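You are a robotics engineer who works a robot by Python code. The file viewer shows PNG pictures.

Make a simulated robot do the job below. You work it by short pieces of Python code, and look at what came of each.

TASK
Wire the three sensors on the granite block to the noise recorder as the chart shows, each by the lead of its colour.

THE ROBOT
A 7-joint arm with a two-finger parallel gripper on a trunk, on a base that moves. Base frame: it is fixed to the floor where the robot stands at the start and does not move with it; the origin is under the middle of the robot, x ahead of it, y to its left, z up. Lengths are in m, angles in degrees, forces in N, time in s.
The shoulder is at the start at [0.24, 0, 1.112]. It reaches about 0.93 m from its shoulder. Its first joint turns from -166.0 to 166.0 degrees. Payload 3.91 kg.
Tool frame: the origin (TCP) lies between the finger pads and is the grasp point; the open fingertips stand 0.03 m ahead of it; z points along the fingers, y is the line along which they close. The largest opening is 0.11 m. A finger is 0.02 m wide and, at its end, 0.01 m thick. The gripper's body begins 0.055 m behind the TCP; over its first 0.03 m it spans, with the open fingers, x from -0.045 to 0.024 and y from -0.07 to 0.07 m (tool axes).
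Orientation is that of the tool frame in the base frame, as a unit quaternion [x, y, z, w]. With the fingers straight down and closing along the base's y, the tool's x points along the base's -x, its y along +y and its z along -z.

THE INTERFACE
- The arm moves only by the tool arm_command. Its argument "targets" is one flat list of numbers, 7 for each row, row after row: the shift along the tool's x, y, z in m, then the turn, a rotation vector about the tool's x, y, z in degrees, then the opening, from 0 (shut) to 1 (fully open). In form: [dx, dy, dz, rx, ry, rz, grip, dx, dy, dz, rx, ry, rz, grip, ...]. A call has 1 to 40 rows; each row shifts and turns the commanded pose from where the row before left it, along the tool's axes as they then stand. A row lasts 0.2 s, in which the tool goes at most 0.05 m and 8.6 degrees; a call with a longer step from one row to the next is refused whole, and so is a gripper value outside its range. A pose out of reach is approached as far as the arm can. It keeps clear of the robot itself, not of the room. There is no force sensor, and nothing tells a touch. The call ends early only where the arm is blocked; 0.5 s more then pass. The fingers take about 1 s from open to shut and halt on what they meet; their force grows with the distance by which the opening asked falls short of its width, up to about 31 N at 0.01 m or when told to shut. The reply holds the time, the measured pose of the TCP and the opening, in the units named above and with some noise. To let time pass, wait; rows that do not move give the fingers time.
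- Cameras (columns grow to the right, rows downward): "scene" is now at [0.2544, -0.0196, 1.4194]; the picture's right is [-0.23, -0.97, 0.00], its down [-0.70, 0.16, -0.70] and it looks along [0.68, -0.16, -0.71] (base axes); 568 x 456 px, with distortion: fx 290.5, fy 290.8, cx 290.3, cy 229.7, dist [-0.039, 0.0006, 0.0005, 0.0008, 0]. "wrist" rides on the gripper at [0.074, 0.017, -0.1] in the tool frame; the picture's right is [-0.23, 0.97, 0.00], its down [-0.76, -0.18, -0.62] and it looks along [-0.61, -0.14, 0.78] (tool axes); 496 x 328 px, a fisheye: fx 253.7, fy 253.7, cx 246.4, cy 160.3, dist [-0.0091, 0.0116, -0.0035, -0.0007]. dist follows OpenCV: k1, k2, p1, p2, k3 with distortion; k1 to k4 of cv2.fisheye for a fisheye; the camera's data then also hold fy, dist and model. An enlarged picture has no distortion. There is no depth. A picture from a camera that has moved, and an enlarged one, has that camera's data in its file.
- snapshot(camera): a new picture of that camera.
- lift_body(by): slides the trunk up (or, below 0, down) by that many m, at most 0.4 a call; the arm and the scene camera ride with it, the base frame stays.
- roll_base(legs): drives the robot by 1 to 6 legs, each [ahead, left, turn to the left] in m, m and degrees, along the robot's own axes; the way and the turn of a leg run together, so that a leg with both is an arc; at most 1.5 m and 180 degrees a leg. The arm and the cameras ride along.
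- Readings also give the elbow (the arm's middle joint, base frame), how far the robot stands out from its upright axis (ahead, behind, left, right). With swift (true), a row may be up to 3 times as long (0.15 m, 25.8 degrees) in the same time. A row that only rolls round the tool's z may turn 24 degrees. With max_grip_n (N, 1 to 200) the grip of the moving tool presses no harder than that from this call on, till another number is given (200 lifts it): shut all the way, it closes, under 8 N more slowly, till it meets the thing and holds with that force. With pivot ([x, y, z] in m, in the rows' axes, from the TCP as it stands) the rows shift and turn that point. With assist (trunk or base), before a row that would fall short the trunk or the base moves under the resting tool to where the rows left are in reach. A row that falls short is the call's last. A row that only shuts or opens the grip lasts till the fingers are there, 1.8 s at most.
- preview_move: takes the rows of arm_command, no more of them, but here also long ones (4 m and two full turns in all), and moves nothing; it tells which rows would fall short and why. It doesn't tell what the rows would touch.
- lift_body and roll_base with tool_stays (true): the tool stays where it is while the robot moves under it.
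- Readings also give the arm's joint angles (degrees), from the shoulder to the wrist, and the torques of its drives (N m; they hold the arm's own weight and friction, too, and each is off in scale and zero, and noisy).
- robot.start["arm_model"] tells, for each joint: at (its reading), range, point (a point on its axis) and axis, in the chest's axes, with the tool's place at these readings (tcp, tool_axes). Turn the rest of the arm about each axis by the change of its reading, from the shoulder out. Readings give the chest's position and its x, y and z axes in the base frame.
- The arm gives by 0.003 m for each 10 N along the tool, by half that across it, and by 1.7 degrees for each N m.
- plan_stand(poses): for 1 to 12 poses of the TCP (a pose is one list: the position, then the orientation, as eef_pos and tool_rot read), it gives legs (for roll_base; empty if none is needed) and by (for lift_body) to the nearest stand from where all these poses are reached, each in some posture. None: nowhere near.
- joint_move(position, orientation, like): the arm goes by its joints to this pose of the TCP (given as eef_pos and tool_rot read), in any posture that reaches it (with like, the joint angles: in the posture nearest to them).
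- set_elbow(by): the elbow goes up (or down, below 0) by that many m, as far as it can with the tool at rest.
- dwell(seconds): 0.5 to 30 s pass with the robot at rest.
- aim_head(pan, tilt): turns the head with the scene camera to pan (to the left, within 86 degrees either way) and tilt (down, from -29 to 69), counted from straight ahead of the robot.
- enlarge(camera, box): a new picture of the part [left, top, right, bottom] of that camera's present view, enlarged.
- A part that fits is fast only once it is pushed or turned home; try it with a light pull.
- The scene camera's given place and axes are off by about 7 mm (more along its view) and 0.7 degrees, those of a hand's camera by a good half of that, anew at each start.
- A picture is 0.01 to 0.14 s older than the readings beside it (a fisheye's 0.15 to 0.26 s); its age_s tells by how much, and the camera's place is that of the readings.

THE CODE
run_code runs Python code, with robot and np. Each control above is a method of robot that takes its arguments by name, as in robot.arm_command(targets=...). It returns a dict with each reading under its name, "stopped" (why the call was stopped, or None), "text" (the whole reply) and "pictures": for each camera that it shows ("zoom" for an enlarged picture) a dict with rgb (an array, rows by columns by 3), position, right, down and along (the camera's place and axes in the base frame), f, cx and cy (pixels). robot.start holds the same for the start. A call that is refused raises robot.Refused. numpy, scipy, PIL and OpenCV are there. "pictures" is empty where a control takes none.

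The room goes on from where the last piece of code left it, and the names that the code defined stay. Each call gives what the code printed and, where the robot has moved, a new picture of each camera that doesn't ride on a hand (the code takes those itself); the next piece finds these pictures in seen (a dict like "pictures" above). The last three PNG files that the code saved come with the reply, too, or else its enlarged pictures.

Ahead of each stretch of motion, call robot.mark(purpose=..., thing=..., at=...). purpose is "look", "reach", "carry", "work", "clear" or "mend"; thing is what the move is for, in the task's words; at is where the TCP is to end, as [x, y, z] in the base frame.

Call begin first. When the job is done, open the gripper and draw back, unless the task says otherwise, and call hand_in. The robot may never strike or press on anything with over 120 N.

Request:
begin()

```text
The code runs in /workdir/runs/start0.
time: 0.0
eef_pos: [0.2515, -0.4162, 1.1676]
tool_rot: [0.0, 1.0, 0.0, 0.0]
grip_width: 0.11
joint angles: [26.3, 119.2, 70.2, 105.6, 56.2, 98.9, 40.2]
joint torques: [-0.65, 13.26, -7.89, -5.48, 0.12, 0.07, 0.14]
elbow: [0.5012, -0.1645, 1.2963]
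trunk travel left (down, up): [-0.627, 0.055]
robot x, y, heading: [0.001, 0.0002, -0.1]
stands out: [0.577, 0.34, 0.34, 0.486]
chest position: [0.1396, -0.0004, 1.1127]
chest axes: [[1.0, 0.0, 0.0], [0.0, 1.0, 0.0], [0.0, 0.0, 1.0]]
head pan, tilt: [-13.1, 45.5]
at 0 s; pictures: scene
```

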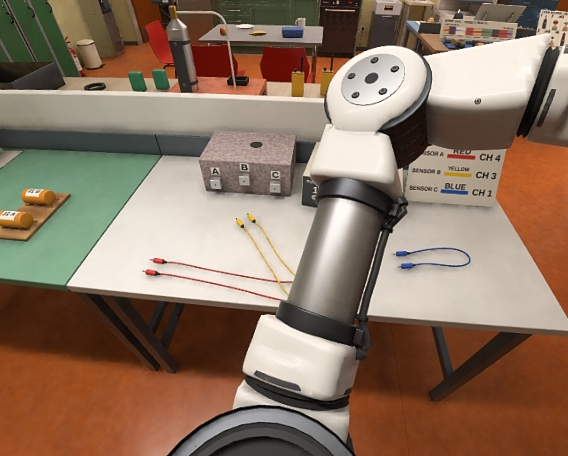

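```python
import json
from PIL import Image
print({k:(v if k!='pictures' else list(v.keys())) for k,v in robot.start.items()})
def save(p,name,scale=1):
    im=Image.fromarray(np.asarray(p['rgb']).astype(np.uint8))
    if scale!=1: im=im.resize((int(im.width*scale),int(im.height*scale)),Image.LANCZOS)
    im.save(name)
r=robot.snapshot(camera='wrist'); print(r['text'])
w0=r['pictures']['wrist']; save(w0,'w0.png',2)
print({k:v for k,v in w0.items() if k!='rgb'})
r=robot.enlarge(camera='scene',box=[190,120,330,230]); z1=r['pictures']['zoom']; save(z1,'z1.png')
print({k:v for k,v in z1.items() if k!='rgb'}, z1['rgb'].shape)
r=robot.enlarge(camera='scene',box=[380,130,520,290]); z2=r['pictures']['zoom']; save(z2,'z2.png')
```

```text
{'stopped': None, 'text': 'time: 0.0\neef_pos: [0.2515, -0.4162, 1.1676]\ntool_rot: [0.0, 1.0, 0.0, 0.0]\ngrip_width: 0.11\njoint angles: [26.3, 119.2, 70.2, 105.6, 56.2, 98.9, 40.2]\njoint torques: [-0.65, 13.26, -7.89, -5.48, 0.12, 0.07, 0.14]\nelbow: [0.5012, -0.1645, 1.2963]\ntrunk travel left (down, up): [-0.627, 0.055]\nrobot x, y, heading: [0.001, 0.0002, -0.1]\nstands out: [0.577, 0.34, 0.34, 0.486]\nchest position: [0.1396, -0.0004, 1.1127]\nchest axes: [[1.0, 0.0, 0.0], [0.0, 1.0, 0.0], [0.0, 0.0, 1.0]]\nhead pan, tilt: [-13.1, 45.5]', 'time': 0.0, 'eef_pos': [0.2515, -0.4162, 1.1676], 'tool_rot': [0.0, 1.0, 0.0, 0.0], 'grip_width': 0.11, 'joint angles': [26.3, 119.2, 70.2, 105.6, 56.2, 98.9, 40.2], 'joint torques': [-0.65, 13.26, -7.89, -5.48, 0.12, 0.07, 0.14], 'elbow': [0.5012, -0.1645, 1.2963], 'trunk travel left (down, up)': [-0.627, 0.055], 'robot x, y, heading': [0.001, 0.0002, -0.1], 'stands out': [0.577, 0.34, 0.34, 0.486], 'chest position': [0.1396, -0.0004, 1.1127], 'chest axes': [[1.0, 0.0, 0.0], [0.0, 1.0, 0.0], [0.0, 0.0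, 1.0]], 'head pan, tilt': [-13.1, 45.5], 'pictures': ['scene', 'wrist'], 'arm_model': {'at': [26.34, 119.18, 70.16, 105.58, 56.22, 98.89, 40.17], 'range': [[-164.0, 164.0], [-66.0, 124.0], [-147.0, 147.0], [2.0, 147.0], [-164.0, 164.0], [-115.0, 115.0], [-172.0, 172.0]], 'point': [[0.1, 0.0, 0.1], [0.1, 0.0, 0.0], [0.1845, -0.0418, 0.0527], [0.3617, -0.1666, 0.186], [0.296, -0.2605, 0.2232], [0.1111, -0.4165, 0.261], [0.1111, -0.4165, 0.191]], 'axis': [[0.0, 0.0, -1.0], [-0.4437, -0.8962, 0.0], [0.7824, -0.3874, 0.4876], [0.2604, -0.5077, -0.8212], [-0.755, -0.6372, 0.1545], [0.645, -0.7642, -0.0001], [-0.0001, 0.0001, -1.0]], 'slides': [False, False, False, False, False, False, False], 'tcp': [0.1111, -0.4165, 0.056], 'tool_axes': [[-1.0, 0.0001, 0.0001], [0.0001, 1.0, 0.0001], [-0.0001, 0.0001, -1.0]]}}
taken
{'position': array([ 0.1779, -0.3978,  1.2676]), 'right': array([ 2.269e-01,  9.739e-01, -8.000e-04]), 'down': array([ 0.7628, -0.1772,  0.6219]), 'along': array([ 0.6055, -0.1417, -0.7831]), 'f': 253.7, 'cx': 246.4, 'cy': 160.3, 'fy': 253.7, 'dist': array([-0.0091,  0.0116, -0.0035, -0.0007]), 'model': 'fisheye', 'age_s': 0.223}
{'position': array([ 0.2544, -0.0196,  1.4194]), 'right': array([-0.2264, -0.974 ,  0.    ]), 'down': array([-0.6952,  0.1616, -0.7004]), 'along': array([ 0.6822, -0.1586, -0.7137]), 'f': 1166.3, 'cx': 407.6, 'cy': 448.6, 'age_s': 0.051} (453, 568, 3)
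at 0 s; pictures: w0.png, z1.png, z2.png
```

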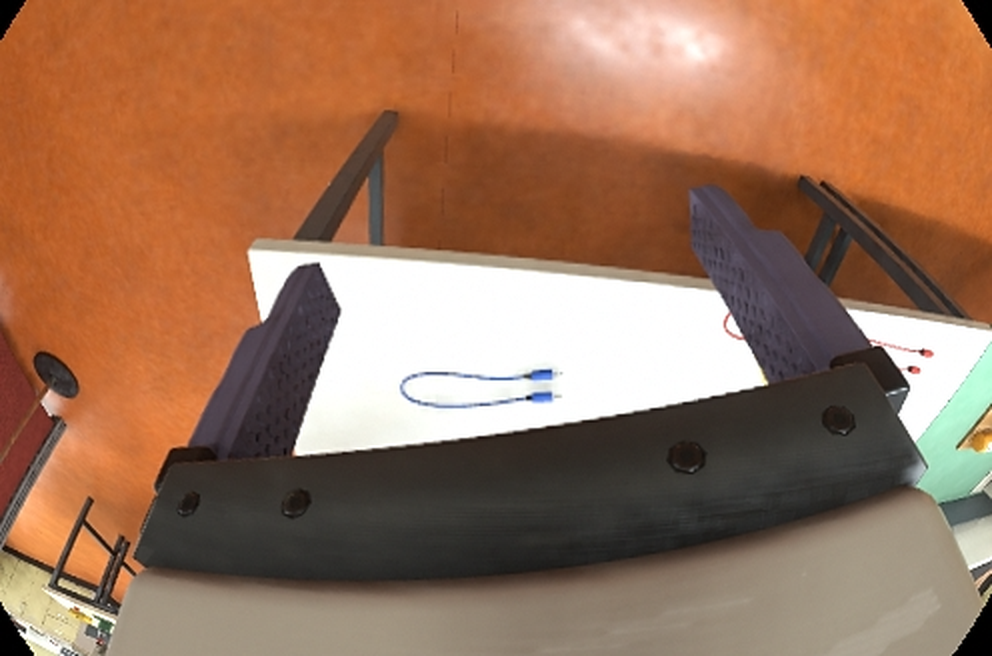

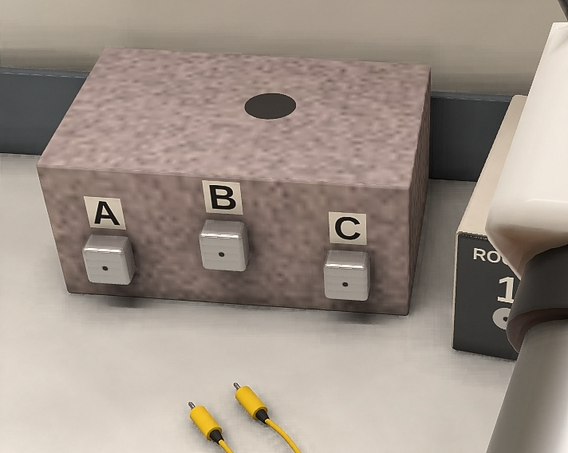

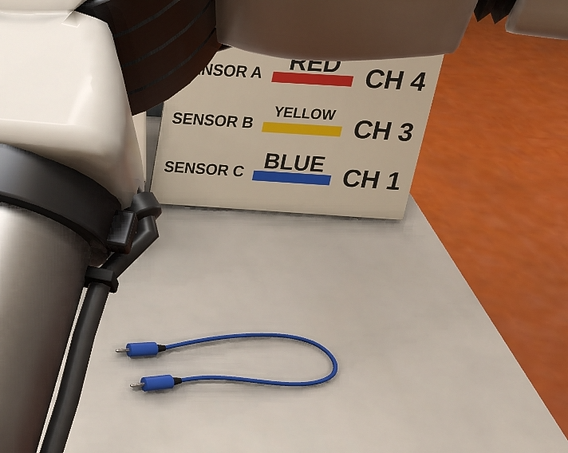

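```python
import cv2
from scipy.spatial.transform import Rotation as Rot
def zoom(cam,box,name=None,scale=1):
    r=robot.enlarge(camera=cam,box=[float(b) for b in box]); z=r['pictures']['zoom']
    if name: save(z,name,scale)
    return z
def ray(p,u,v):
    f=p['f']; fy=p.get('fy',f)
    if 'dist' in p and p.get('dist') is not None and len(p['dist']):
        K=np.array([[f,0,p['cx']],[0,fy,p['cy']],[0,0,1.]])
        pt=np.array([[[u,v]]],float)
        if p.get('model')=='fisheye': q=cv2.fisheye.undistortPoints(pt,K,np.array(p['dist'],float))[0,0]
        else: q=cv2.undistortPoints(pt,K,np.array(p['dist'],float))[0,0]
    else: q=[(u-p['cx'])/f,(v-p['cy'])/fy]
    d=np.array(p['right'])*q[0]+np.array(p['down'])*q[1]+np.array(p['along'])
    return np.array(p['position'],float),d/np.linalg.norm(d)
def proj(p,X):
    X=np.atleast_2d(X)-np.array(p['position'])
    c=np.stack([X@p['right'],X@p['down'],X@p['along']],1)
    f=p['f']; fy=p.get('fy',f)
    K=np.array([[f,0,p['cx']],[0,fy,p['cy']],[0,0,1.]])
    if 'dist' in p and p.get('dist') is not None and len(p['dist']):
        if p.get('model')=='fisheye': o=cv2.fisheye.projectPoints(c[None],np.zeros(3),np.zeros(3),K,np.array(p['dist'],float))[0][0]
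        else: o=cv2.projectPoints(c,np.zeros(3),np.zeros(3),K,np.array(p['dist'],float))[0][:,0]
    else: o=np.stack([c[:,0]/c[:,2]*f+p['cx'],c[:,1]/c[:,2]*fy+p['cy']],1)
    return o
def onz(p,u,v,z):
    o,d=ray(p,u,v); return o+d*(z-o[2])/d[2]
def tri(rays):
    A=np.zeros((3,3));b=np.zeros(3)
    for o,d in rays:
        M=np.eye(3)-np.outer(d,d);A+=M;b+=M@o
    X=np.linalg.solve(A,b)
    return X,[np.linalg.norm((np.eye(3)-np.outer(d,d))@(X-o)) for o,d in rays]
np.set_printoptions(precision=4,suppress=True)
s0=robot.start['pictures']['scene']
zb=zoom('scene',[388,230,483,306],'zb.png',1.5)
zwb=zoom('wrist',[195,160,295,226],'zwb.png',1.5)
zs=zoom('scene',[200,150,295,226],'zs.png',1.5)
print(zwb['rgb'].shape,{k:v for k,v in zwb.items() if k!='rgb'})
```

```text
(496, 496, 3) {'position': array([ 0.1779, -0.3978,  1.2676]), 'right': array([ 0.2269,  0.9739, -0.0008]), 'down': array([ 0.7628, -0.1772,  0.6219]), 'along': array([ 0.6055, -0.1417, -0.7831]), 'f': 1213.3, 'cx': 255.0, 'cy': 85.2, 'age_s': 0.223}
at 0 s; pictures: zb.png, zwb.png, zs.png
```

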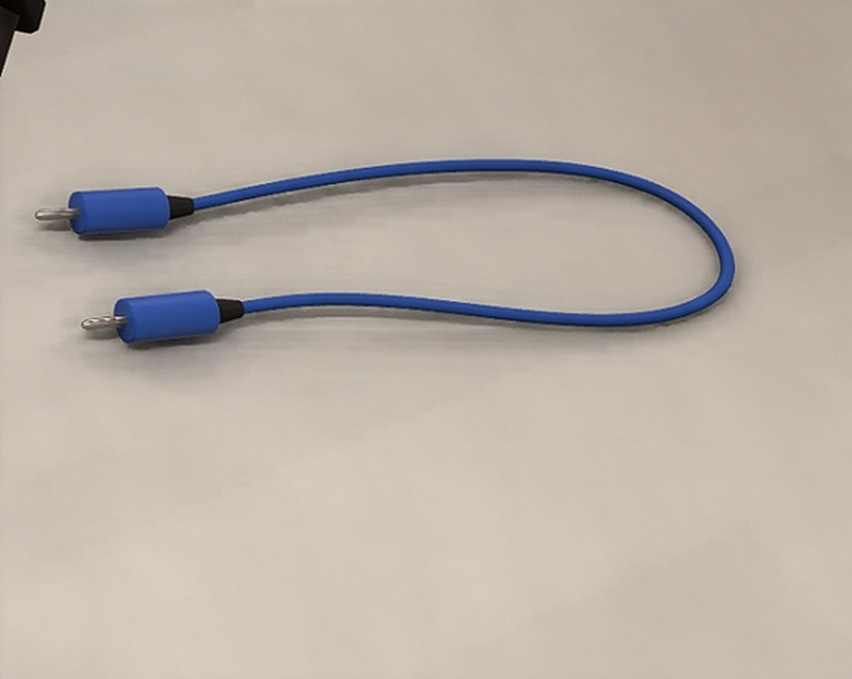

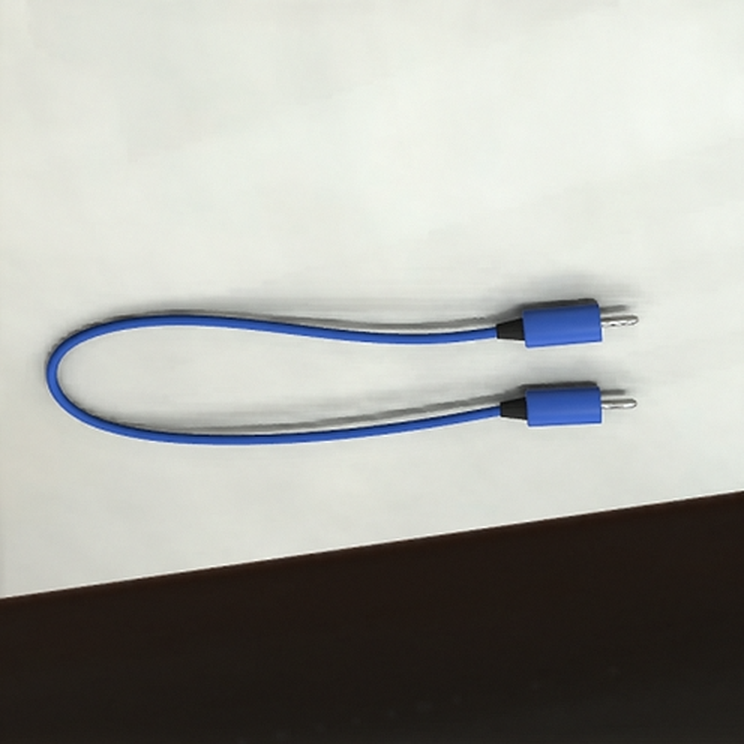

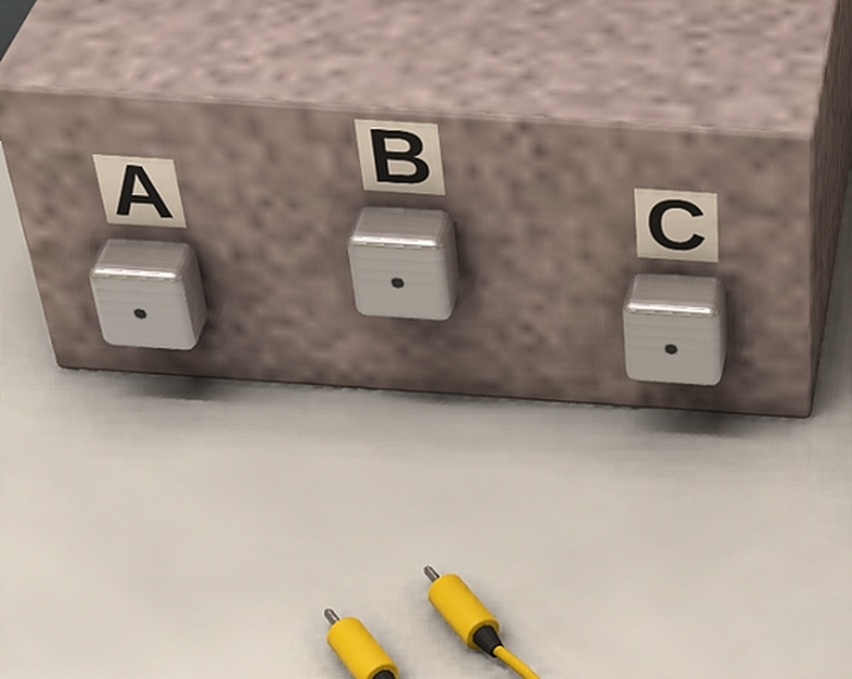

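```python
def P(u,v,s=1.5): return ((u+0.5)/s-0.5,(v+0.5)/s-0.5)
pairs={'far tip':((35,215),(637,403)),'near tip':((81,324),(638,320)),'far boot':((193,205),(500,409)),'near boot':((243,307),(497,331))}
for k,(a,b) in pairs.items():
    print(k,tri([ray(zb,*P(*a)),ray(zwb,*P(*b))]))
```

```text
far tip (array([ 0.7014, -0.4198,  0.7863]), [np.float64(0.001365958997921609), np.float64(0.0013659589979216256)])
near tip (array([ 0.6576, -0.4132,  0.7863]), [np.float64(0.0013164119491182417), np.float64(0.0013164119491182451)])
far boot (array([ 0.6932, -0.4717,  0.7865]), [np.float64(0.0010317374743859314), np.float64(0.001031737474385935)])
near boot (array([ 0.6508, -0.4649,  0.7876]), [np.float64(0.0008310165171103534), np.float64(0.0008310165171104277)])
at 0 s; pictures: none, as the robot has not moved
```

```python
ZT=0.779
bl=onz(zs,*P(58,366),ZT); br=onz(zs,*P(810,416),ZT); print('block front bottom',bl,br,np.linalg.norm(br-bl))
t=(br-bl)/np.linalg.norm(br-bl); n=np.array([t[1],-t[0],0]); print('t',t,'n',n,np.degrees(np.arctan2(-n[1],-n[0])))
def onplane(p,u,v,X0,n):
    o,d=ray(p,u,v); return o+d*((X0-o)@n)/(d@n)
print('top',onplane(zs,*P(812,135),bl,n))
for off in (0.015,0.02,0.025):
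  for k,uv in dict(A=(140,313),B=(398,283),C=(671,349)).items():
    print(off,k,onplane(zs,*P(*uv),bl+n*off,n))
print('sensor back top', onplane(zs,*P(680,275),bl,n))
for k,uv in dict(y1tip=(328,610),y2tip=(428,567),y2boot=(497,652)).items(): print(k,onz(zs,*P(*uv),0.786))
for k,uv in dict(r1=(158,261),r2=(151,272),tableFL=(68,289),tableFR=(568,333),recBL=(303,205),chartBL=(411,201),chartBR=(495,206)).items(): print(k,onz(s0,*uv,0.782))
zr=zoom('scene',[130,200,310,330],'zr.png',1.5)
print(robot.start['arm_model'])
```

```text
block front bottom [1.124  0.0873 0.779 ] [ 1.025  -0.1991  0.779 ] 0.3030341238154021
t [-0.3269 -0.9451  0.    ] n [-0.9451  0.3269  0.    ] -19.07959158662567
top [ 1.0247 -0.1998  0.9072]
0.015 A [1.0949 0.0489 0.8199]
0.015 B [ 1.0611 -0.0488  0.8418]
0.015 C [ 1.0276 -0.1457  0.8191]
0.02 A [1.0894 0.0484 0.8238]
0.02 B [ 1.0558 -0.0486  0.8456]
0.02 C [ 1.0226 -0.1449  0.823 ]
0.025 A [1.084  0.048  0.8277]
0.025 B [ 1.0506 -0.0485  0.8493]
0.025 C [ 1.0175 -0.1441  0.8269]
sensor back top [ 1.041  -0.1527  0.8426]
y1tip [ 0.9488 -0.0042  0.786 ]
y2tip [ 0.9634 -0.0419  0.786 ]
y2boot [ 0.9136 -0.06    0.786 ]
r1 [0.8282 0.2281 0.782 ]
r2 [0.7929 0.2438 0.782 ]
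tableFL [0.7841 0.4557 0.782 ]
tableFR [ 0.3851 -0.7201  0.782 ]
recBL [ 0.967 -0.229  0.782]
chartBL [ 0.9043 -0.5955  0.782 ]
chartBR [ 0.8162 -0.8672  0.782 ]
{'at': [26.34, 119.18, 70.16, 105.58, 56.22, 98.89, 40.17], 'range': [[-164.0, 164.0], [-66.0, 124.0], [-147.0, 147.0], [2.0, 147.0], [-164.0, 164.0], [-115.0, 115.0], [-172.0, 172.0]], 'point': [[0.1, 0.0, 0.1], [0.1, 0.0, 0.0], [0.1845, -0.0418, 0.0527], [0.3617, -0.1666, 0.186], [0.296, -0.2605, 0.2232], [0.1111, -0.4165, 0.261], [0.1111, -0.4165, 0.191]], 'axis': [[0.0, 0.0, -1.0], [-0.4437, -0.8962, 0.0], [0.7824, -0.3874, 0.4876], [0.2604, -0.5077, -0.8212], [-0.755, -0.6372, 0.1545], [0.645, -0.7642, -0.0001], [-0.0001, 0.0001, -1.0]], 'slides': [False, False, False, False, False, False, False], 'tcp': [0.1111, -0.4165, 0.056], 'tool_axes': [[-1.0, 0.0001, 0.0001], [0.0001, 1.0, 0.0001], [-0.0001, 0.0001, -1.0]]}
at 0 s; pictures: zr.png
```

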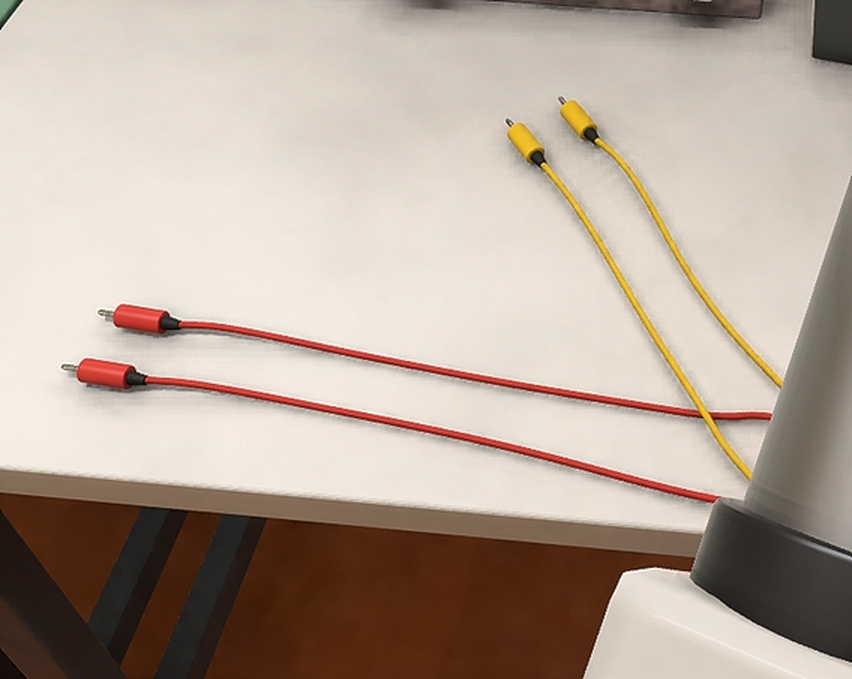

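```python
zf1=zoom('wrist',[320,80,440,200],'zf1.png',1.5)
zf2=zoom('wrist',[75,115,195,235],'zf2.png',1.5)
AM=robot.start['arm_model']
def fk(q):
    R=np.eye(3);t=np.zeros(3);pts=[]
    for i in range(7):
        p=np.array(AM['point'][i]);a=np.array(AM['axis'][i]);a=a/np.linalg.norm(a)
        pts.append(R@p+t)
        Ri=Rot.from_rotvec(a*np.radians(q[i]-AM['at'][i])).as_matrix()
        t=R@(p-Ri@p)+t;R=R@Ri
    return R@np.array(AM['tcp'])+t,R@np.array(AM['tool_axes']).T,np.array(pts)
print(fk([0,90,0,0,0,0,0]))
print(fk([0,90,90,60,0,0,0]))
```

```text
(array([ 1.025 , -0.    ,  0.0001]), array([[-0.    ,  0.0001,  1.    ],
       [-0.0001,  1.    , -0.0001],
       [-1.    , -0.0001, -0.    ]]), array([[ 0.1   ,  0.    ,  0.1   ],
       [ 0.1   ,  0.    ,  0.    ],
       [ 0.208 ,  0.    ,  0.    ],
       [ 0.46  , -0.    ,  0.0354],
       [ 0.5752, -0.    ,  0.    ],
       [ 0.82  , -0.    ,  0.0001],
       [ 0.89  , -0.    ,  0.    ]]))
(array([ 0.7731, -0.507 ,  0.0001]), array([[ 0.866 , -0.    ,  0.5001],
       [ 0.5001,  0.0001, -0.866 ],
       [-0.    ,  1.    ,  0.0001]]), array([[ 0.1   ,  0.    ,  0.1   ],
       [ 0.1   ,  0.    ,  0.    ],
       [ 0.208 ,  0.    ,  0.    ],
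       [ 0.46  , -0.0353,  0.    ],
       [ 0.5482, -0.1174,  0.    ],
       [ 0.6706, -0.3294,  0.0001],
       [ 0.7056, -0.39  ,  0.0001]]))
at 0 s; pictures: zf1.png, zf2.png
```

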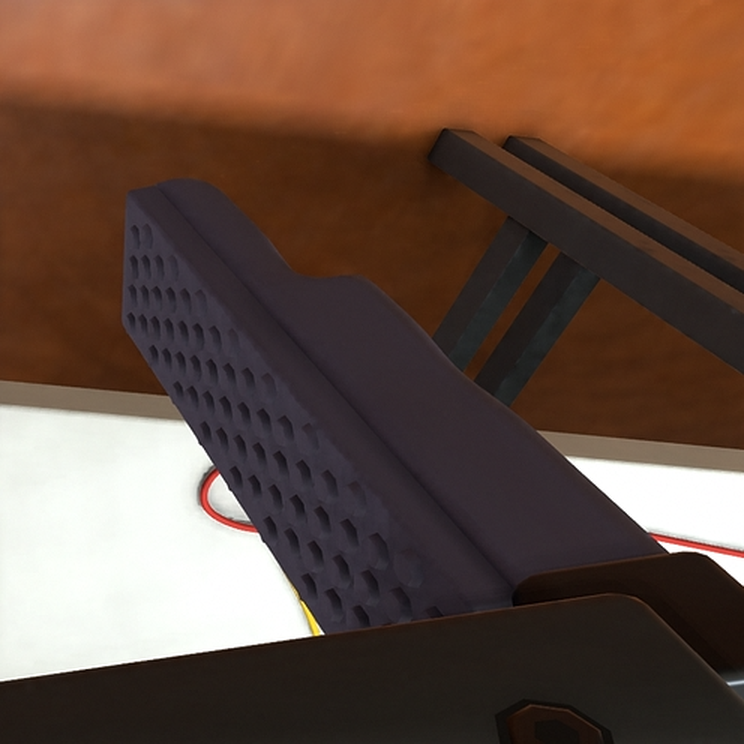

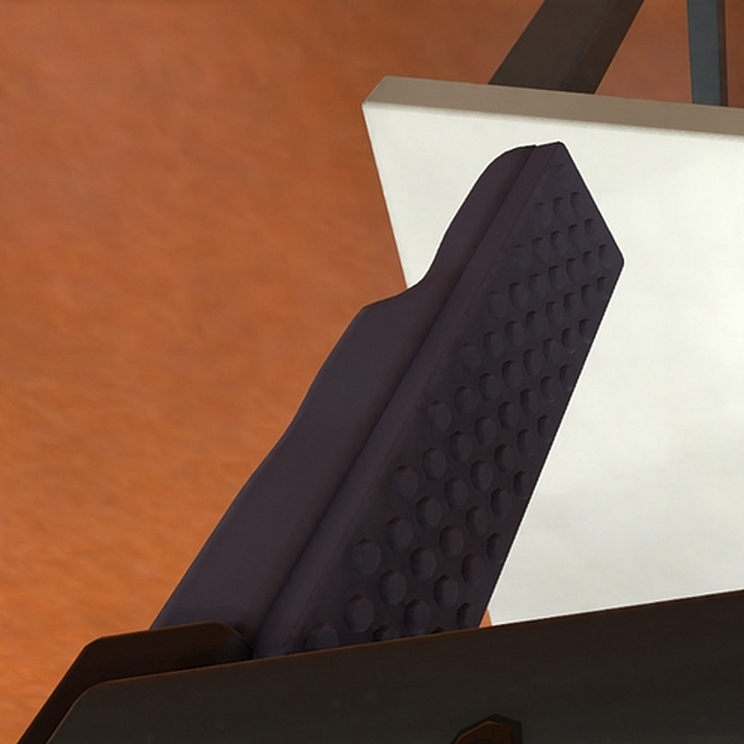

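```python
T0p=np.array(robot.start['eef_pos']);T0R=Rot.from_quat(robot.start['tool_rot']).as_matrix()
for p,uv,y in [(zf1,(127,192),0.055),(zf1,(122,322),0.055),(zf2,(563,142),-0.055),(zf2,(624,262),-0.055),(zf1,(325,632),0.055),(zf2,(480,625),-0.055)]:
    o,d=ray(p,*P(*uv)); o=T0R.T@(o-T0p); d=T0R.T@d
    print(o+d*(y-o[1])/d[1], o+d*(0.03-o[2])/d[2])
print(T0R.T@(w0['position']-T0p), T0R.T@w0['right'],T0R.T@w0['down'],T0R.T@w0['along'])
TH=np.radians(-18.9); U=np.array([np.cos(TH),np.sin(TH),0]); V=np.array([-np.sin(TH),np.cos(TH),0]); Z=np.array([0,0,1.])
def W(u,v,z): return U*u+V*v+Z*z
def uvz(X): X=np.asarray(X); return np.array([X@U,X@V,X[2]])
def toolR(yaw,tilt):
    # yaw: heading (deg, base frame) of the held plug's pin; tilt: fingers lean toward it
    a=np.array([np.cos(np.radians(yaw)),np.sin(np.radians(yaw)),0]);t=np.radians(tilt)
    z=a*np.sin(t)-Z*np.cos(t); x=-a*np.cos(t)-Z*np.sin(t); y=np.cross(z,x)
    return np.stack([x,y,z],1)
from scipy.optimize import least_squares
lo=np.array([r[0] for r in AM['range']]);hi=np.array([r[1] for r in AM['range']])
def ik(p,R,q0,base,head,zc=1.1127,j3=None):
    Rb=Rot.from_euler('z',head,degrees=True).as_matrix(); c=base+Rb@np.array([0.139,0,zc])
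    pl=Rb.T@(p-c);Rl=Rb.T@R
    def f(q):
        t,Rq,_=fk(q); e=[*(t-pl)*100,*Rot.from_matrix(Rq.T@Rl).as_rotvec()*30]
        e+=list((q-q0)*1e-4)
        if j3 is not None: e.append((q[2]-j3)*0.02)
        return e
    s=least_squares(f,np.clip(q0,lo+1e-3,hi-1e-3),bounds=(lo,hi)); return s.x,np.linalg.norm(s.fun[:6])
base=W(0.14,0.12,0); print(base)
q=np.array(AM['at'])
for nm,(u,v,z,yaw) in dict(blue=(0.8,-0.2,0.81,90),ch1=(0.96,0.05,0.85,0),C=(0.98,0.19,0.85,0),yel=(0.9,0.27,0.81,40),red=(0.7,0.48,0.81,90),A=(0.98,0.4,0.85,0),ch4=(0.96,-0.15,0.85,0)).items():
    q,e=ik(W(u,v,z),toolR(yaw-18.9,15),q,base,-18.9,j3=90); print(nm,q.round(0),round(e,3))
```

```text
[0.0173 0.055  0.0106] [0.0074 0.0614 0.03  ]
[0.0005 0.055  0.011 ] [-0.0121  0.0613  0.03  ]
[ 0.006 -0.055  0.034] [ 0.008  -0.0528  0.03  ]
[-0.0139 -0.055   0.0333] [-0.0117 -0.0532  0.03  ]
[ 0.0007  0.055  -0.04  ] [-0.0845  0.0978  0.03  ]
[-0.0139 -0.055  -0.0274] [-0.0832 -0.113   0.03  ]
[ 0.0736  0.0184 -0.1   ] [-0.2269  0.9739  0.0008] [-0.7628 -0.1772 -0.6219] [-0.6055 -0.1417  0.7831]
[0.1713 0.0682 0.    ]
blue [ -3.  75.  90.  87. 106. 104.   6.] 0.0
ch1 [-41.  80.  90.  95. 113.  82. 125.] 0.0
C [-53.  80.  90.  91. 109.  78. 141.] 0.0
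yel [-67.  71.  90. 103. 123.  90. 105.] 0.0
red [-103.   65.   90.  113.  128.  101.   84.] 0.0
A [-64.  82.  90.  74. 100.  73. 170.] 0.0
ch4 [-13.  82.  90.  80. 112.  83. 112.] 0.0
at 0 s; pictures: none, as the robot has not moved
```

```python
for i in range(5):
    r=robot.snapshot(camera='wrist'); p=r['pictures']['wrist']; print(p['position'],p['along'],p['right'],[k for k in r if k not in('pictures','text')])
print(robot.start['pictures']['wrist']['position'])
tgt=W(0.15,0.21,0); th=TH
M=np.array([[np.sin(th),-(1-np.cos(th))],[1-np.cos(th),np.sin(th)]])/th
leg=np.linalg.solve(M,tgt[:2]); print(tgt,leg)
q=np.array(AM['at'])
for nm,(u,v,z,yaw) in dict(blue=(0.8,-0.2,0.81,90),ch1=(0.96,0.05,0.85,0),C=(0.98,0.19,0.85,0),yel=(0.9,0.27,0.81,40),red=(0.7,0.48,0.81,90),A=(1.0,0.4,0.85,0),ch4=(0.97,-0.17,0.85,0)).items():
    q,e=ik(W(u,v,z),toolR(yaw-18.9,15),q,tgt,-18.9,j3=90); print(nm,q.round(0),round(e,3))
```

```text
[ 0.1779 -0.3978  1.2676] [ 0.6055 -0.1417 -0.7831] [ 0.2269  0.9739 -0.0008] ['stopped', 'taken']
[ 0.1779 -0.3978  1.2676] [ 0.6055 -0.1417 -0.7831] [ 0.2269  0.9739 -0.0008] ['stopped', 'taken']
[ 0.1779 -0.3978  1.2676] [ 0.6055 -0.1417 -0.7831] [ 0.2269  0.9739 -0.0008] ['stopped', 'taken']
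[ 0.1779 -0.3978  1.2676] [ 0.6055 -0.1417 -0.7831] [ 0.2269  0.9739 -0.0008] ['stopped', 'taken']
[ 0.1779 -0.3978  1.2676] [ 0.6055 -0.1417 -0.7831] [ 0.2269  0.9739 -0.0008] ['stopped', 'taken']
[ 0.1779 -0.3978  1.2676]
[0.2099 0.1501 0.    ] [0.1833 0.1834]
blue [ 12.  78.  90.  71. 103. 101.   7.] 0.0
ch1 [-30.  80.  90.  93. 113.  84. 116.] 0.0
C [-45.  80.  90.  94. 111.  81. 130.] 0.0
yel [-59.  68.  90. 108. 126.  95.  94.] 0.0
red [-102.   55.   90.  125.  136.  114.   78.] 0.0
A [-60.  82.  90.  81. 104.  75. 158.] 0.0
ch4 [  5.  83.  90.  62. 110.  81. 112.] 0.0
at 0 s; pictures: none, as the robot has not moved
```

```python
LOG=[]
def rd(r):
    LOG.append({k:v for k,v in r.items() if k not in('pictures',)})
    return np.array(r['eef_pos'],float),Rot.from_quat(r['tool_rot']).as_matrix()
robot.mark(purpose='reach',thing='blue lead',at=[0.697,-0.46,0.89])
r=robot.roll_base(legs=[[float(leg[0]),float(leg[1]),-18.9]]); print(r['text'])
cp,cR=rd(r)
w1=robot.snapshot(camera='wrist')['pictures']['wrist']; save(w1,'w1.png',2)
print(cR.T@(w1['position']-cp), cR.T@w1['right'],cR.T@w1['along'])
```

```text
time: 2.4
eef_pos: [0.3078, -0.3219, 1.1691]
tool_rot: [0.166, 0.986, 0.0, 0.0]
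grip_width: 0.11
joint angles: [26.3, 119.2, 70.2, 105.6, 56.2, 98.9, 40.2]
joint torques: [-0.63, 13.15, -8.05, -5.47, 0.07, 0.07, 0.15]
elbow: [0.6234, -0.1696, 1.2973]
trunk travel left (down, up): [-0.627, 0.055]
robot x, y, heading: [0.2055, 0.1528, -19.2]
stands out: [0.577, 0.34, 0.34, 0.486]
chest position: [0.3383, 0.108, 1.1119]
chest axes: [[0.9452, -0.3266, -0.0001], [0.3266, 0.9452, -0.0003], [0.0002, 0.0002, 1.0]]
head pan, tilt: [-13.1, 45.5]
[ 0.0743  0.0196 -0.0984] [-0.2269  0.974   0.0012] [-0.6056 -0.142   0.783 ]
at 2 s; pictures: scene, w1.png
```

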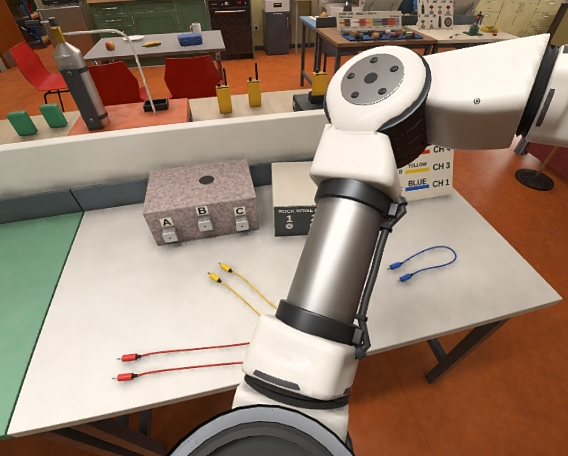

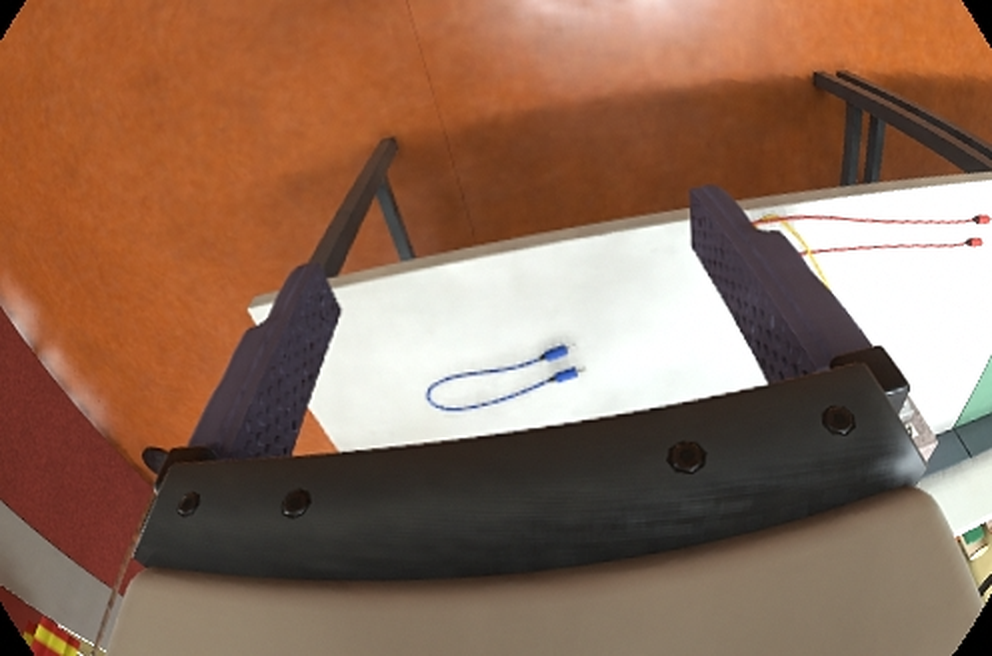

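```python
s1=seen['scene']
for a,b in ((w0,w1),(s0,s1)):
    Ra=np.stack([a['right'],a['down'],a['along']],1);Rb=np.stack([b['right'],b['down'],b['along']],1)
    Rd=Rb@Ra.T; print(a['position'],b['position'],Rot.from_matrix(Rd).as_rotvec(degrees=True),b['position']-Rd@a['position'])
zb1=zoom('scene',[375,225,470,301],'zb1.png',1.5)
zwb1=zoom('wrist',[205,145,300,240],'zwb1.png',1.5)
zs1=zoom('scene',[145,150,325,290],'zs1.png',2)
```

```text
[ 0.1779 -0.3978  1.2676] [ 0.244  -0.2791  1.2675] [ -0.0235  -0.0012 -19.1144] [ 0.2061  0.1546 -0.0003]
[ 0.2544 -0.0196  1.4194] [0.4405 0.053  1.4194] [ -0.0138   0.0101 -19.0565] [0.2061 0.1543 0.    ]
at 2 s; pictures: zb1.png, zwb1.png, zs1.png
```

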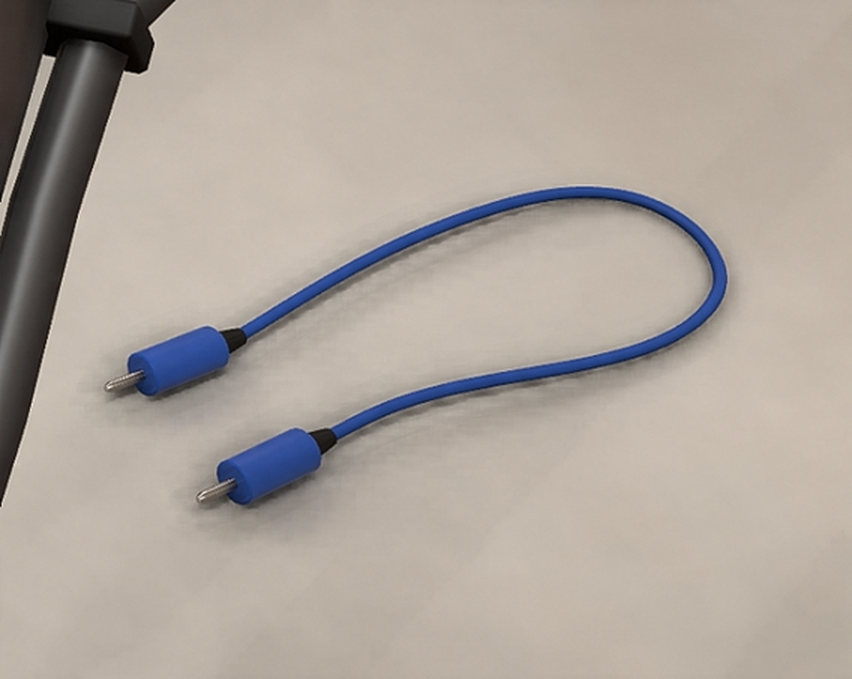

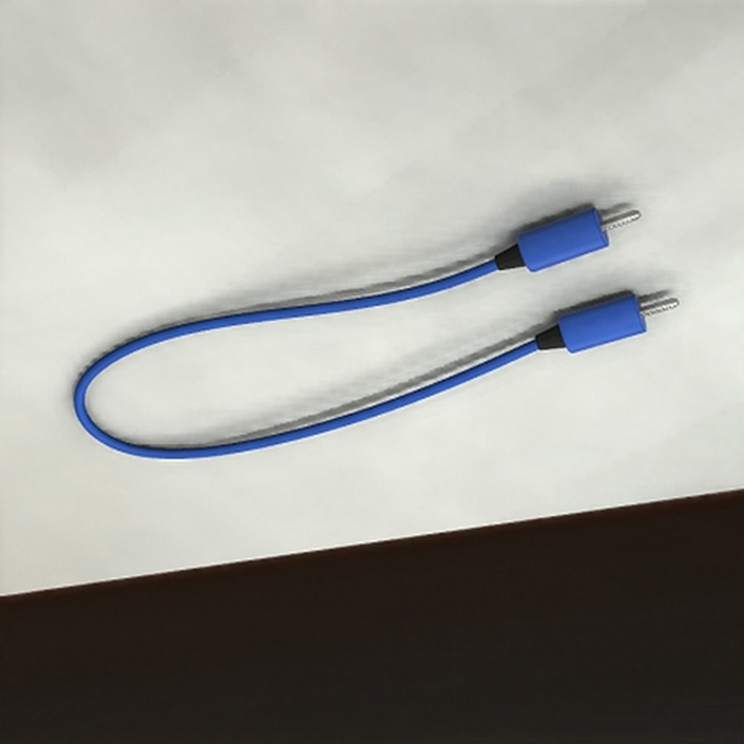

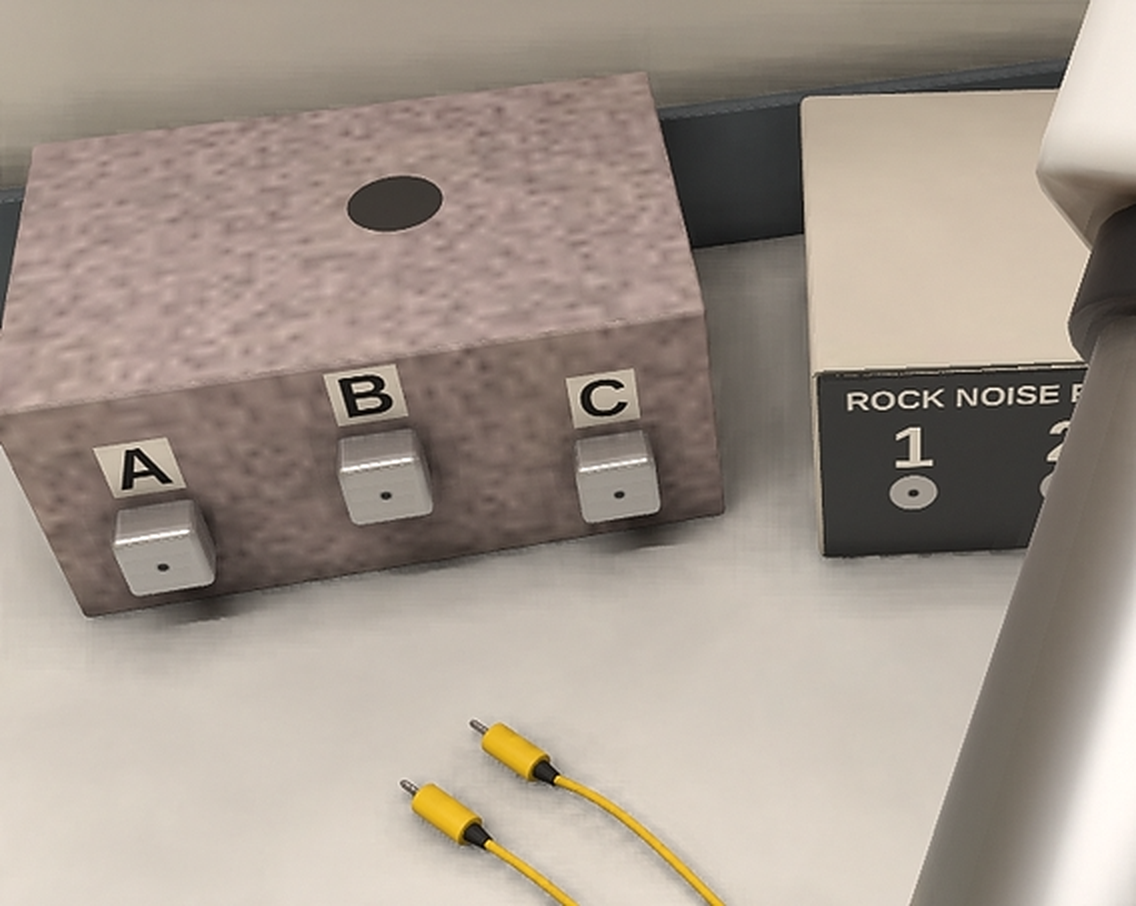

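```python
for k,(a,b,c,d) in {'far tip':((35,215),(637,403),(104,388),(679,302)),'near tip':((81,324),(638,320),(197,499),(640,214)),'far boot':((193,205),(500,409),(244,334),(536,343)),'near boot':((243,307),(497,331),(334,435),(496,263))}.items():
    R4=[ray(zb,*P(*a)),ray(zwb,*P(*b)),ray(zb1,*P(*c)),ray(zwb1,*P(*d))]
    X,e=tri(R4); print(k,X,np.array(e), tri(R4[0::2])[0],tri(R4[1::2])[0])
for k,(a,b) in dict(A=((140,313),(163,567)),B=((398,283),(386,495)),C=((671,349),(619,495)),bl=((58,366),(87,617)),br=((810,416),(724,513)),tr=((812,135),(703,312))).items():
    X,e=tri([ray(zs,*P(*a)),ray(zs1,*P(*b,2))]); print(k,X,uvz(X),np.array(e))
r0=onz(zs1,*P(825,556,2),ZT); r1=onz(zs1,*P(1027,547,2),ZT); t=(r1-r0)/np.linalg.norm(r1-r0); nr=np.array([t[1],-t[0],0]); print(r0,r1,np.degrees(np.arctan2(-nr[1],-nr[0])))
print('top',onplane(zs1,*P(815,370,2),r0,nr),'ch1',onplane(zs1,*P(913,493,2),r0,nr))
```

```text
far tip [ 0.7021 -0.4203  0.7864] [0.002  0.0008 0.0005 0.0017] [ 0.703  -0.4217  0.7827] [ 0.6998 -0.4204  0.7901]
near tip [ 0.6578 -0.4136  0.7866] [0.0019 0.0008 0.0004 0.0015] [ 0.658  -0.4143  0.7841] [ 0.6557 -0.4137  0.7903]
far boot [ 0.6935 -0.4723  0.7867] [0.0017 0.0006 0.0001 0.0015] [ 0.6939 -0.473   0.7846] [ 0.6899 -0.4717  0.7914]
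near boot [ 0.6515 -0.4655  0.7873] [0.0014 0.0005 0.0002 0.0013] [ 0.6522 -0.4669  0.7846] [ 0.6483 -0.4649  0.7917]
A [1.0787 0.0469 0.8318] [1.0054 0.3938 0.8318] [0.0007 0.0007]
B [ 1.048  -0.049   0.8517] [1.0073 0.2931 0.8517] [0.0008 0.0008]
C [ 1.0146 -0.144   0.8297] [1.0066 0.1924 0.8297] [0.0006 0.0006]
bl [1.1165 0.0855 0.7851] [1.0286 0.4425 0.7851] [0.0009 0.0009]
br [ 1.0235 -0.1991  0.7806] [1.0328 0.1432 0.7806] [0.0005 0.0005]
tr [ 1.0226 -0.1994  0.9087] [1.0321 0.1426 0.9087] [0.0002 0.0002]
[ 0.9734 -0.228   0.779 ] [ 0.9263 -0.3143  0.779 ] -28.622975649711652
top [ 0.9734 -0.228   0.898 ] ch1 [ 0.9529 -0.2656  0.8195]
at 2 s; pictures: none, as the robot has not moved
```

```python
from scipy.spatial.transform import Slerp
RC=np.stack([[-0.2269,0.9739,0.0010],[-0.7628,-0.1772,-0.6219],[-0.6055,-0.1418,0.7831]],1); RC=Rot.from_matrix(RC).as_matrix()
TC=np.array([0.0739,0.0174,-0.0998])
def camR(p): return Rot.from_matrix(np.stack([p['right'],p['down'],p['along']],1)).as_matrix()
def toolpose(p):
    R=camR(p)@RC.T; return np.array(p['position'])-R@TC,R
def wsnap(name=None,scale=2):
    p=robot.snapshot(camera='wrist')['pictures']['wrist']
    if name: save(p,name,scale)
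    return p
def bez(pts,s):
    pts=[np.array(p,float) for p in pts]
    while len(pts)>1: pts=[a*(1-s)+b*s for a,b in zip(pts[:-1],pts[1:])]
    return pts[0]
def plan(p0,R0,ctrl,R1,g0,g1,vmax=0.045,wmax=8.0,rs=(0,1),gs=(0,1),nmin=2,Rf=None):
    # Bezier path through control points, eased at both ends; returns absolute poses
    S=np.linspace(0,1,401); pts=np.array([bez([p0]+list(ctrl),s) for s in S])
    sl=Slerp([0,1],Rot.from_matrix([R0,R1]))
    def ramp(s,a): return np.clip((s-a[0])/(a[1]-a[0]),0,1)
    Rs=sl(ramp(S,rs)) if Rf is None else Rot.from_matrix([Rf(x) for x in ramp(S,rs)])
    c=np.maximum(np.linalg.norm(np.diff(pts,axis=0),axis=1)/vmax,np.degrees((Rs[:-1].inv()*Rs[1:]).magnitude())/wmax)+1e-9
    C=np.r_[0,np.cumsum(c)]
    n=max(nmin,int(np.ceil(C[-1])))
    while True:
        w=np.array([min(1,(i+1)/2.5,(n-i)/3.0) for i in range(n)])
        if w.max()/w.sum()*C[-1]<=1.0: break
        n+=1
    ss=np.interp(np.cumsum(w)/w.sum()*C[-1],C,S); ss[-1]=1
    return [(bez([p0]+list(ctrl),s),(sl(ramp(s,rs)).as_matrix() if Rf is None else Rf(ramp(s,rs))),g0+(g1-g0)*ramp(s,gs)) for s in ss]
def rows(p0,R0,poses):
    out=[];p,R=p0,R0
    for q,Q,g in poses:
        out+=[*(R.T@(q-p)),*Rot.from_matrix(R.T@Q).as_rotvec(degrees=True),float(g)]; p,R=q,Q
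    return [float(x) for x in out]
def go(poses,**kw):
    global cp,cR,cg
    r=robot.arm_command(targets=rows(cp,cR,poses),**kw); mp,mR=rd(r)
    cp,cR,cg=poses[-1]
    w=wsnap(); tp,tR=toolpose(w)
    print('stopped',r['stopped'],'t',r['time'],'grip',r['grip_width'],'q',r['joint angles'],'elbow',r['elbow'],'trunk',r['trunk travel left (down, up)'])
    print('torq',r['joint torques'])
    print('cmd',cp,'cam-derived err mm',(tp-cp)*1000,'rot err',Rot.from_matrix(tR@cR.T).as_rotvec(degrees=True),'read-cam mm',tR.T@(mp-tp)*1000)
    return r,w
cp,cR=toolpose(w1); cg=1.0
TILT=15
Rg=toolR(80.6,TILT); pc=np.array([0.698,-0.449,0.7865]); pg=pc-0.0255*Rg[:,2]
pre=pg+Z*0.075
ps=plan(cp,cR,[cp+np.array([0.2,-0.07,0]),pre+Z*0.1,pre],Rg,1.0,0.32,gs=(0.3,0.9))
print(len(ps)); print(robot.preview_move(targets=rows(cp,cR,ps))['text'])
```

```text
15
every row is in reach
at 2 s; pictures: scene
```

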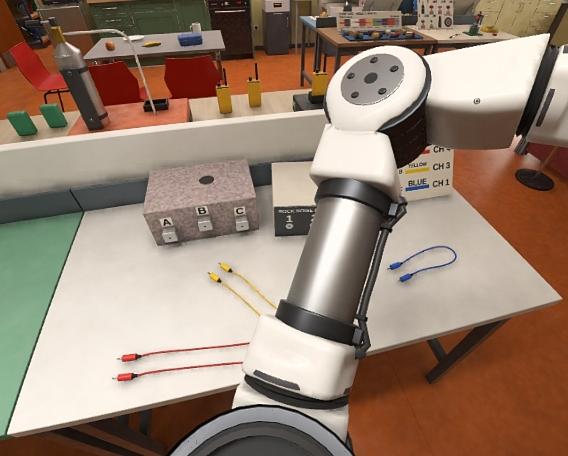

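```python
robot.mark(purpose='reach',thing='blue lead, first plug',at=[float(x) for x in pg])
r,w2=go(ps); save(w2,'w2.png',2)
print(proj(w2,[pc]))
```

```text
stopped None t 5.8 grip 0.0347 q [14.5, 96.5, 104.3, 67.9, 78.3, 94.4, -0.2] elbow [0.7151, -0.1517, 1.1445] trunk [-0.627, 0.055]
torq [-0.41, 22.14, -8.51, -2.52, -0.03, 0.55, 0.15]
cmd [ 0.6969 -0.4555  0.8861] cam-derived err mm [0.1891 3.5326 0.8923] rot err [0.1834 0.0039 0.0167] read-cam mm [ 2.9508 -0.647   0.363 ]
[[239.1091  56.9996]]
at 6 s; pictures: scene, w2.png
```

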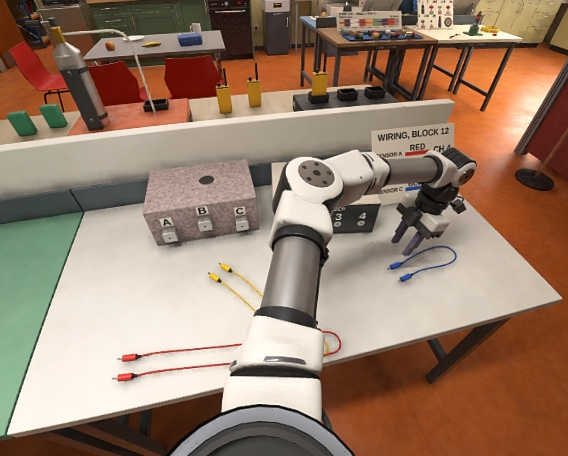

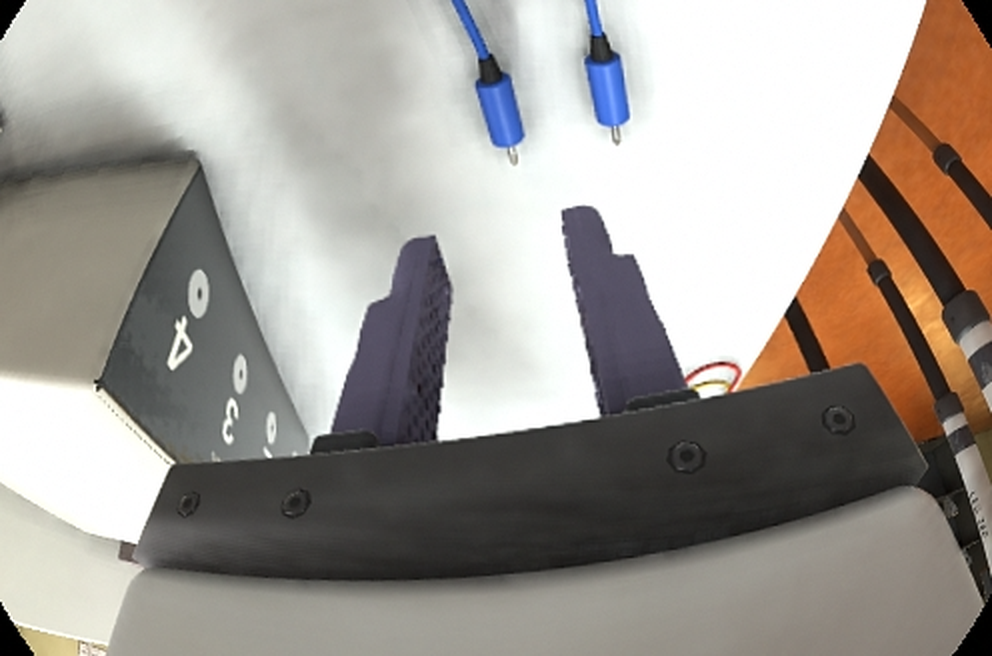

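```python
w2b=wsnap(); print(w2['position'],w2b['position'],toolpose(w2b)[0],r['eef_pos'],r['tool_rot'],Rot.from_matrix(toolpose(w2b)[1]).as_quat())
zw2=zoom('wrist',[225,10,325,110],'zw2.png',2)
zw2f=zoom('wrist',[195,80,315,200],'zw2f.png',2)
zsc2=zoom('scene',[380,210,475,286],'zsc2.png',1.5)
for L in LOG: print(L['eef_pos'],L['joint angles'],L['chest position'],np.array(L['chest position'])+np.array(L['chest axes']).T@fk(L['joint angles'])[0])
```

```text
[ 0.6641 -0.5453  0.964 ] [ 0.6641 -0.5453  0.964 ] [ 0.6971 -0.452   0.887 ] [0.6973, -0.4548, 0.8859] [-0.641, 0.756, 0.085, 0.101] [-0.6412  0.7559  0.0857  0.1005]
[0.3078, -0.3219, 1.1691] [26.3, 119.2, 70.2, 105.6, 56.2, 98.9, 40.2] [0.3383, 0.108, 1.1119] [ 0.3077 -0.3219  1.1678]
[0.6973, -0.4548, 0.8859] [14.5, 96.5, 104.3, 67.9, 78.3, 94.4, -0.2] [0.3384, 0.108, 1.1115] [ 0.6963 -0.4549  0.8861]
at 6 s; pictures: zw2.png, zw2f.png, zsc2.png
```

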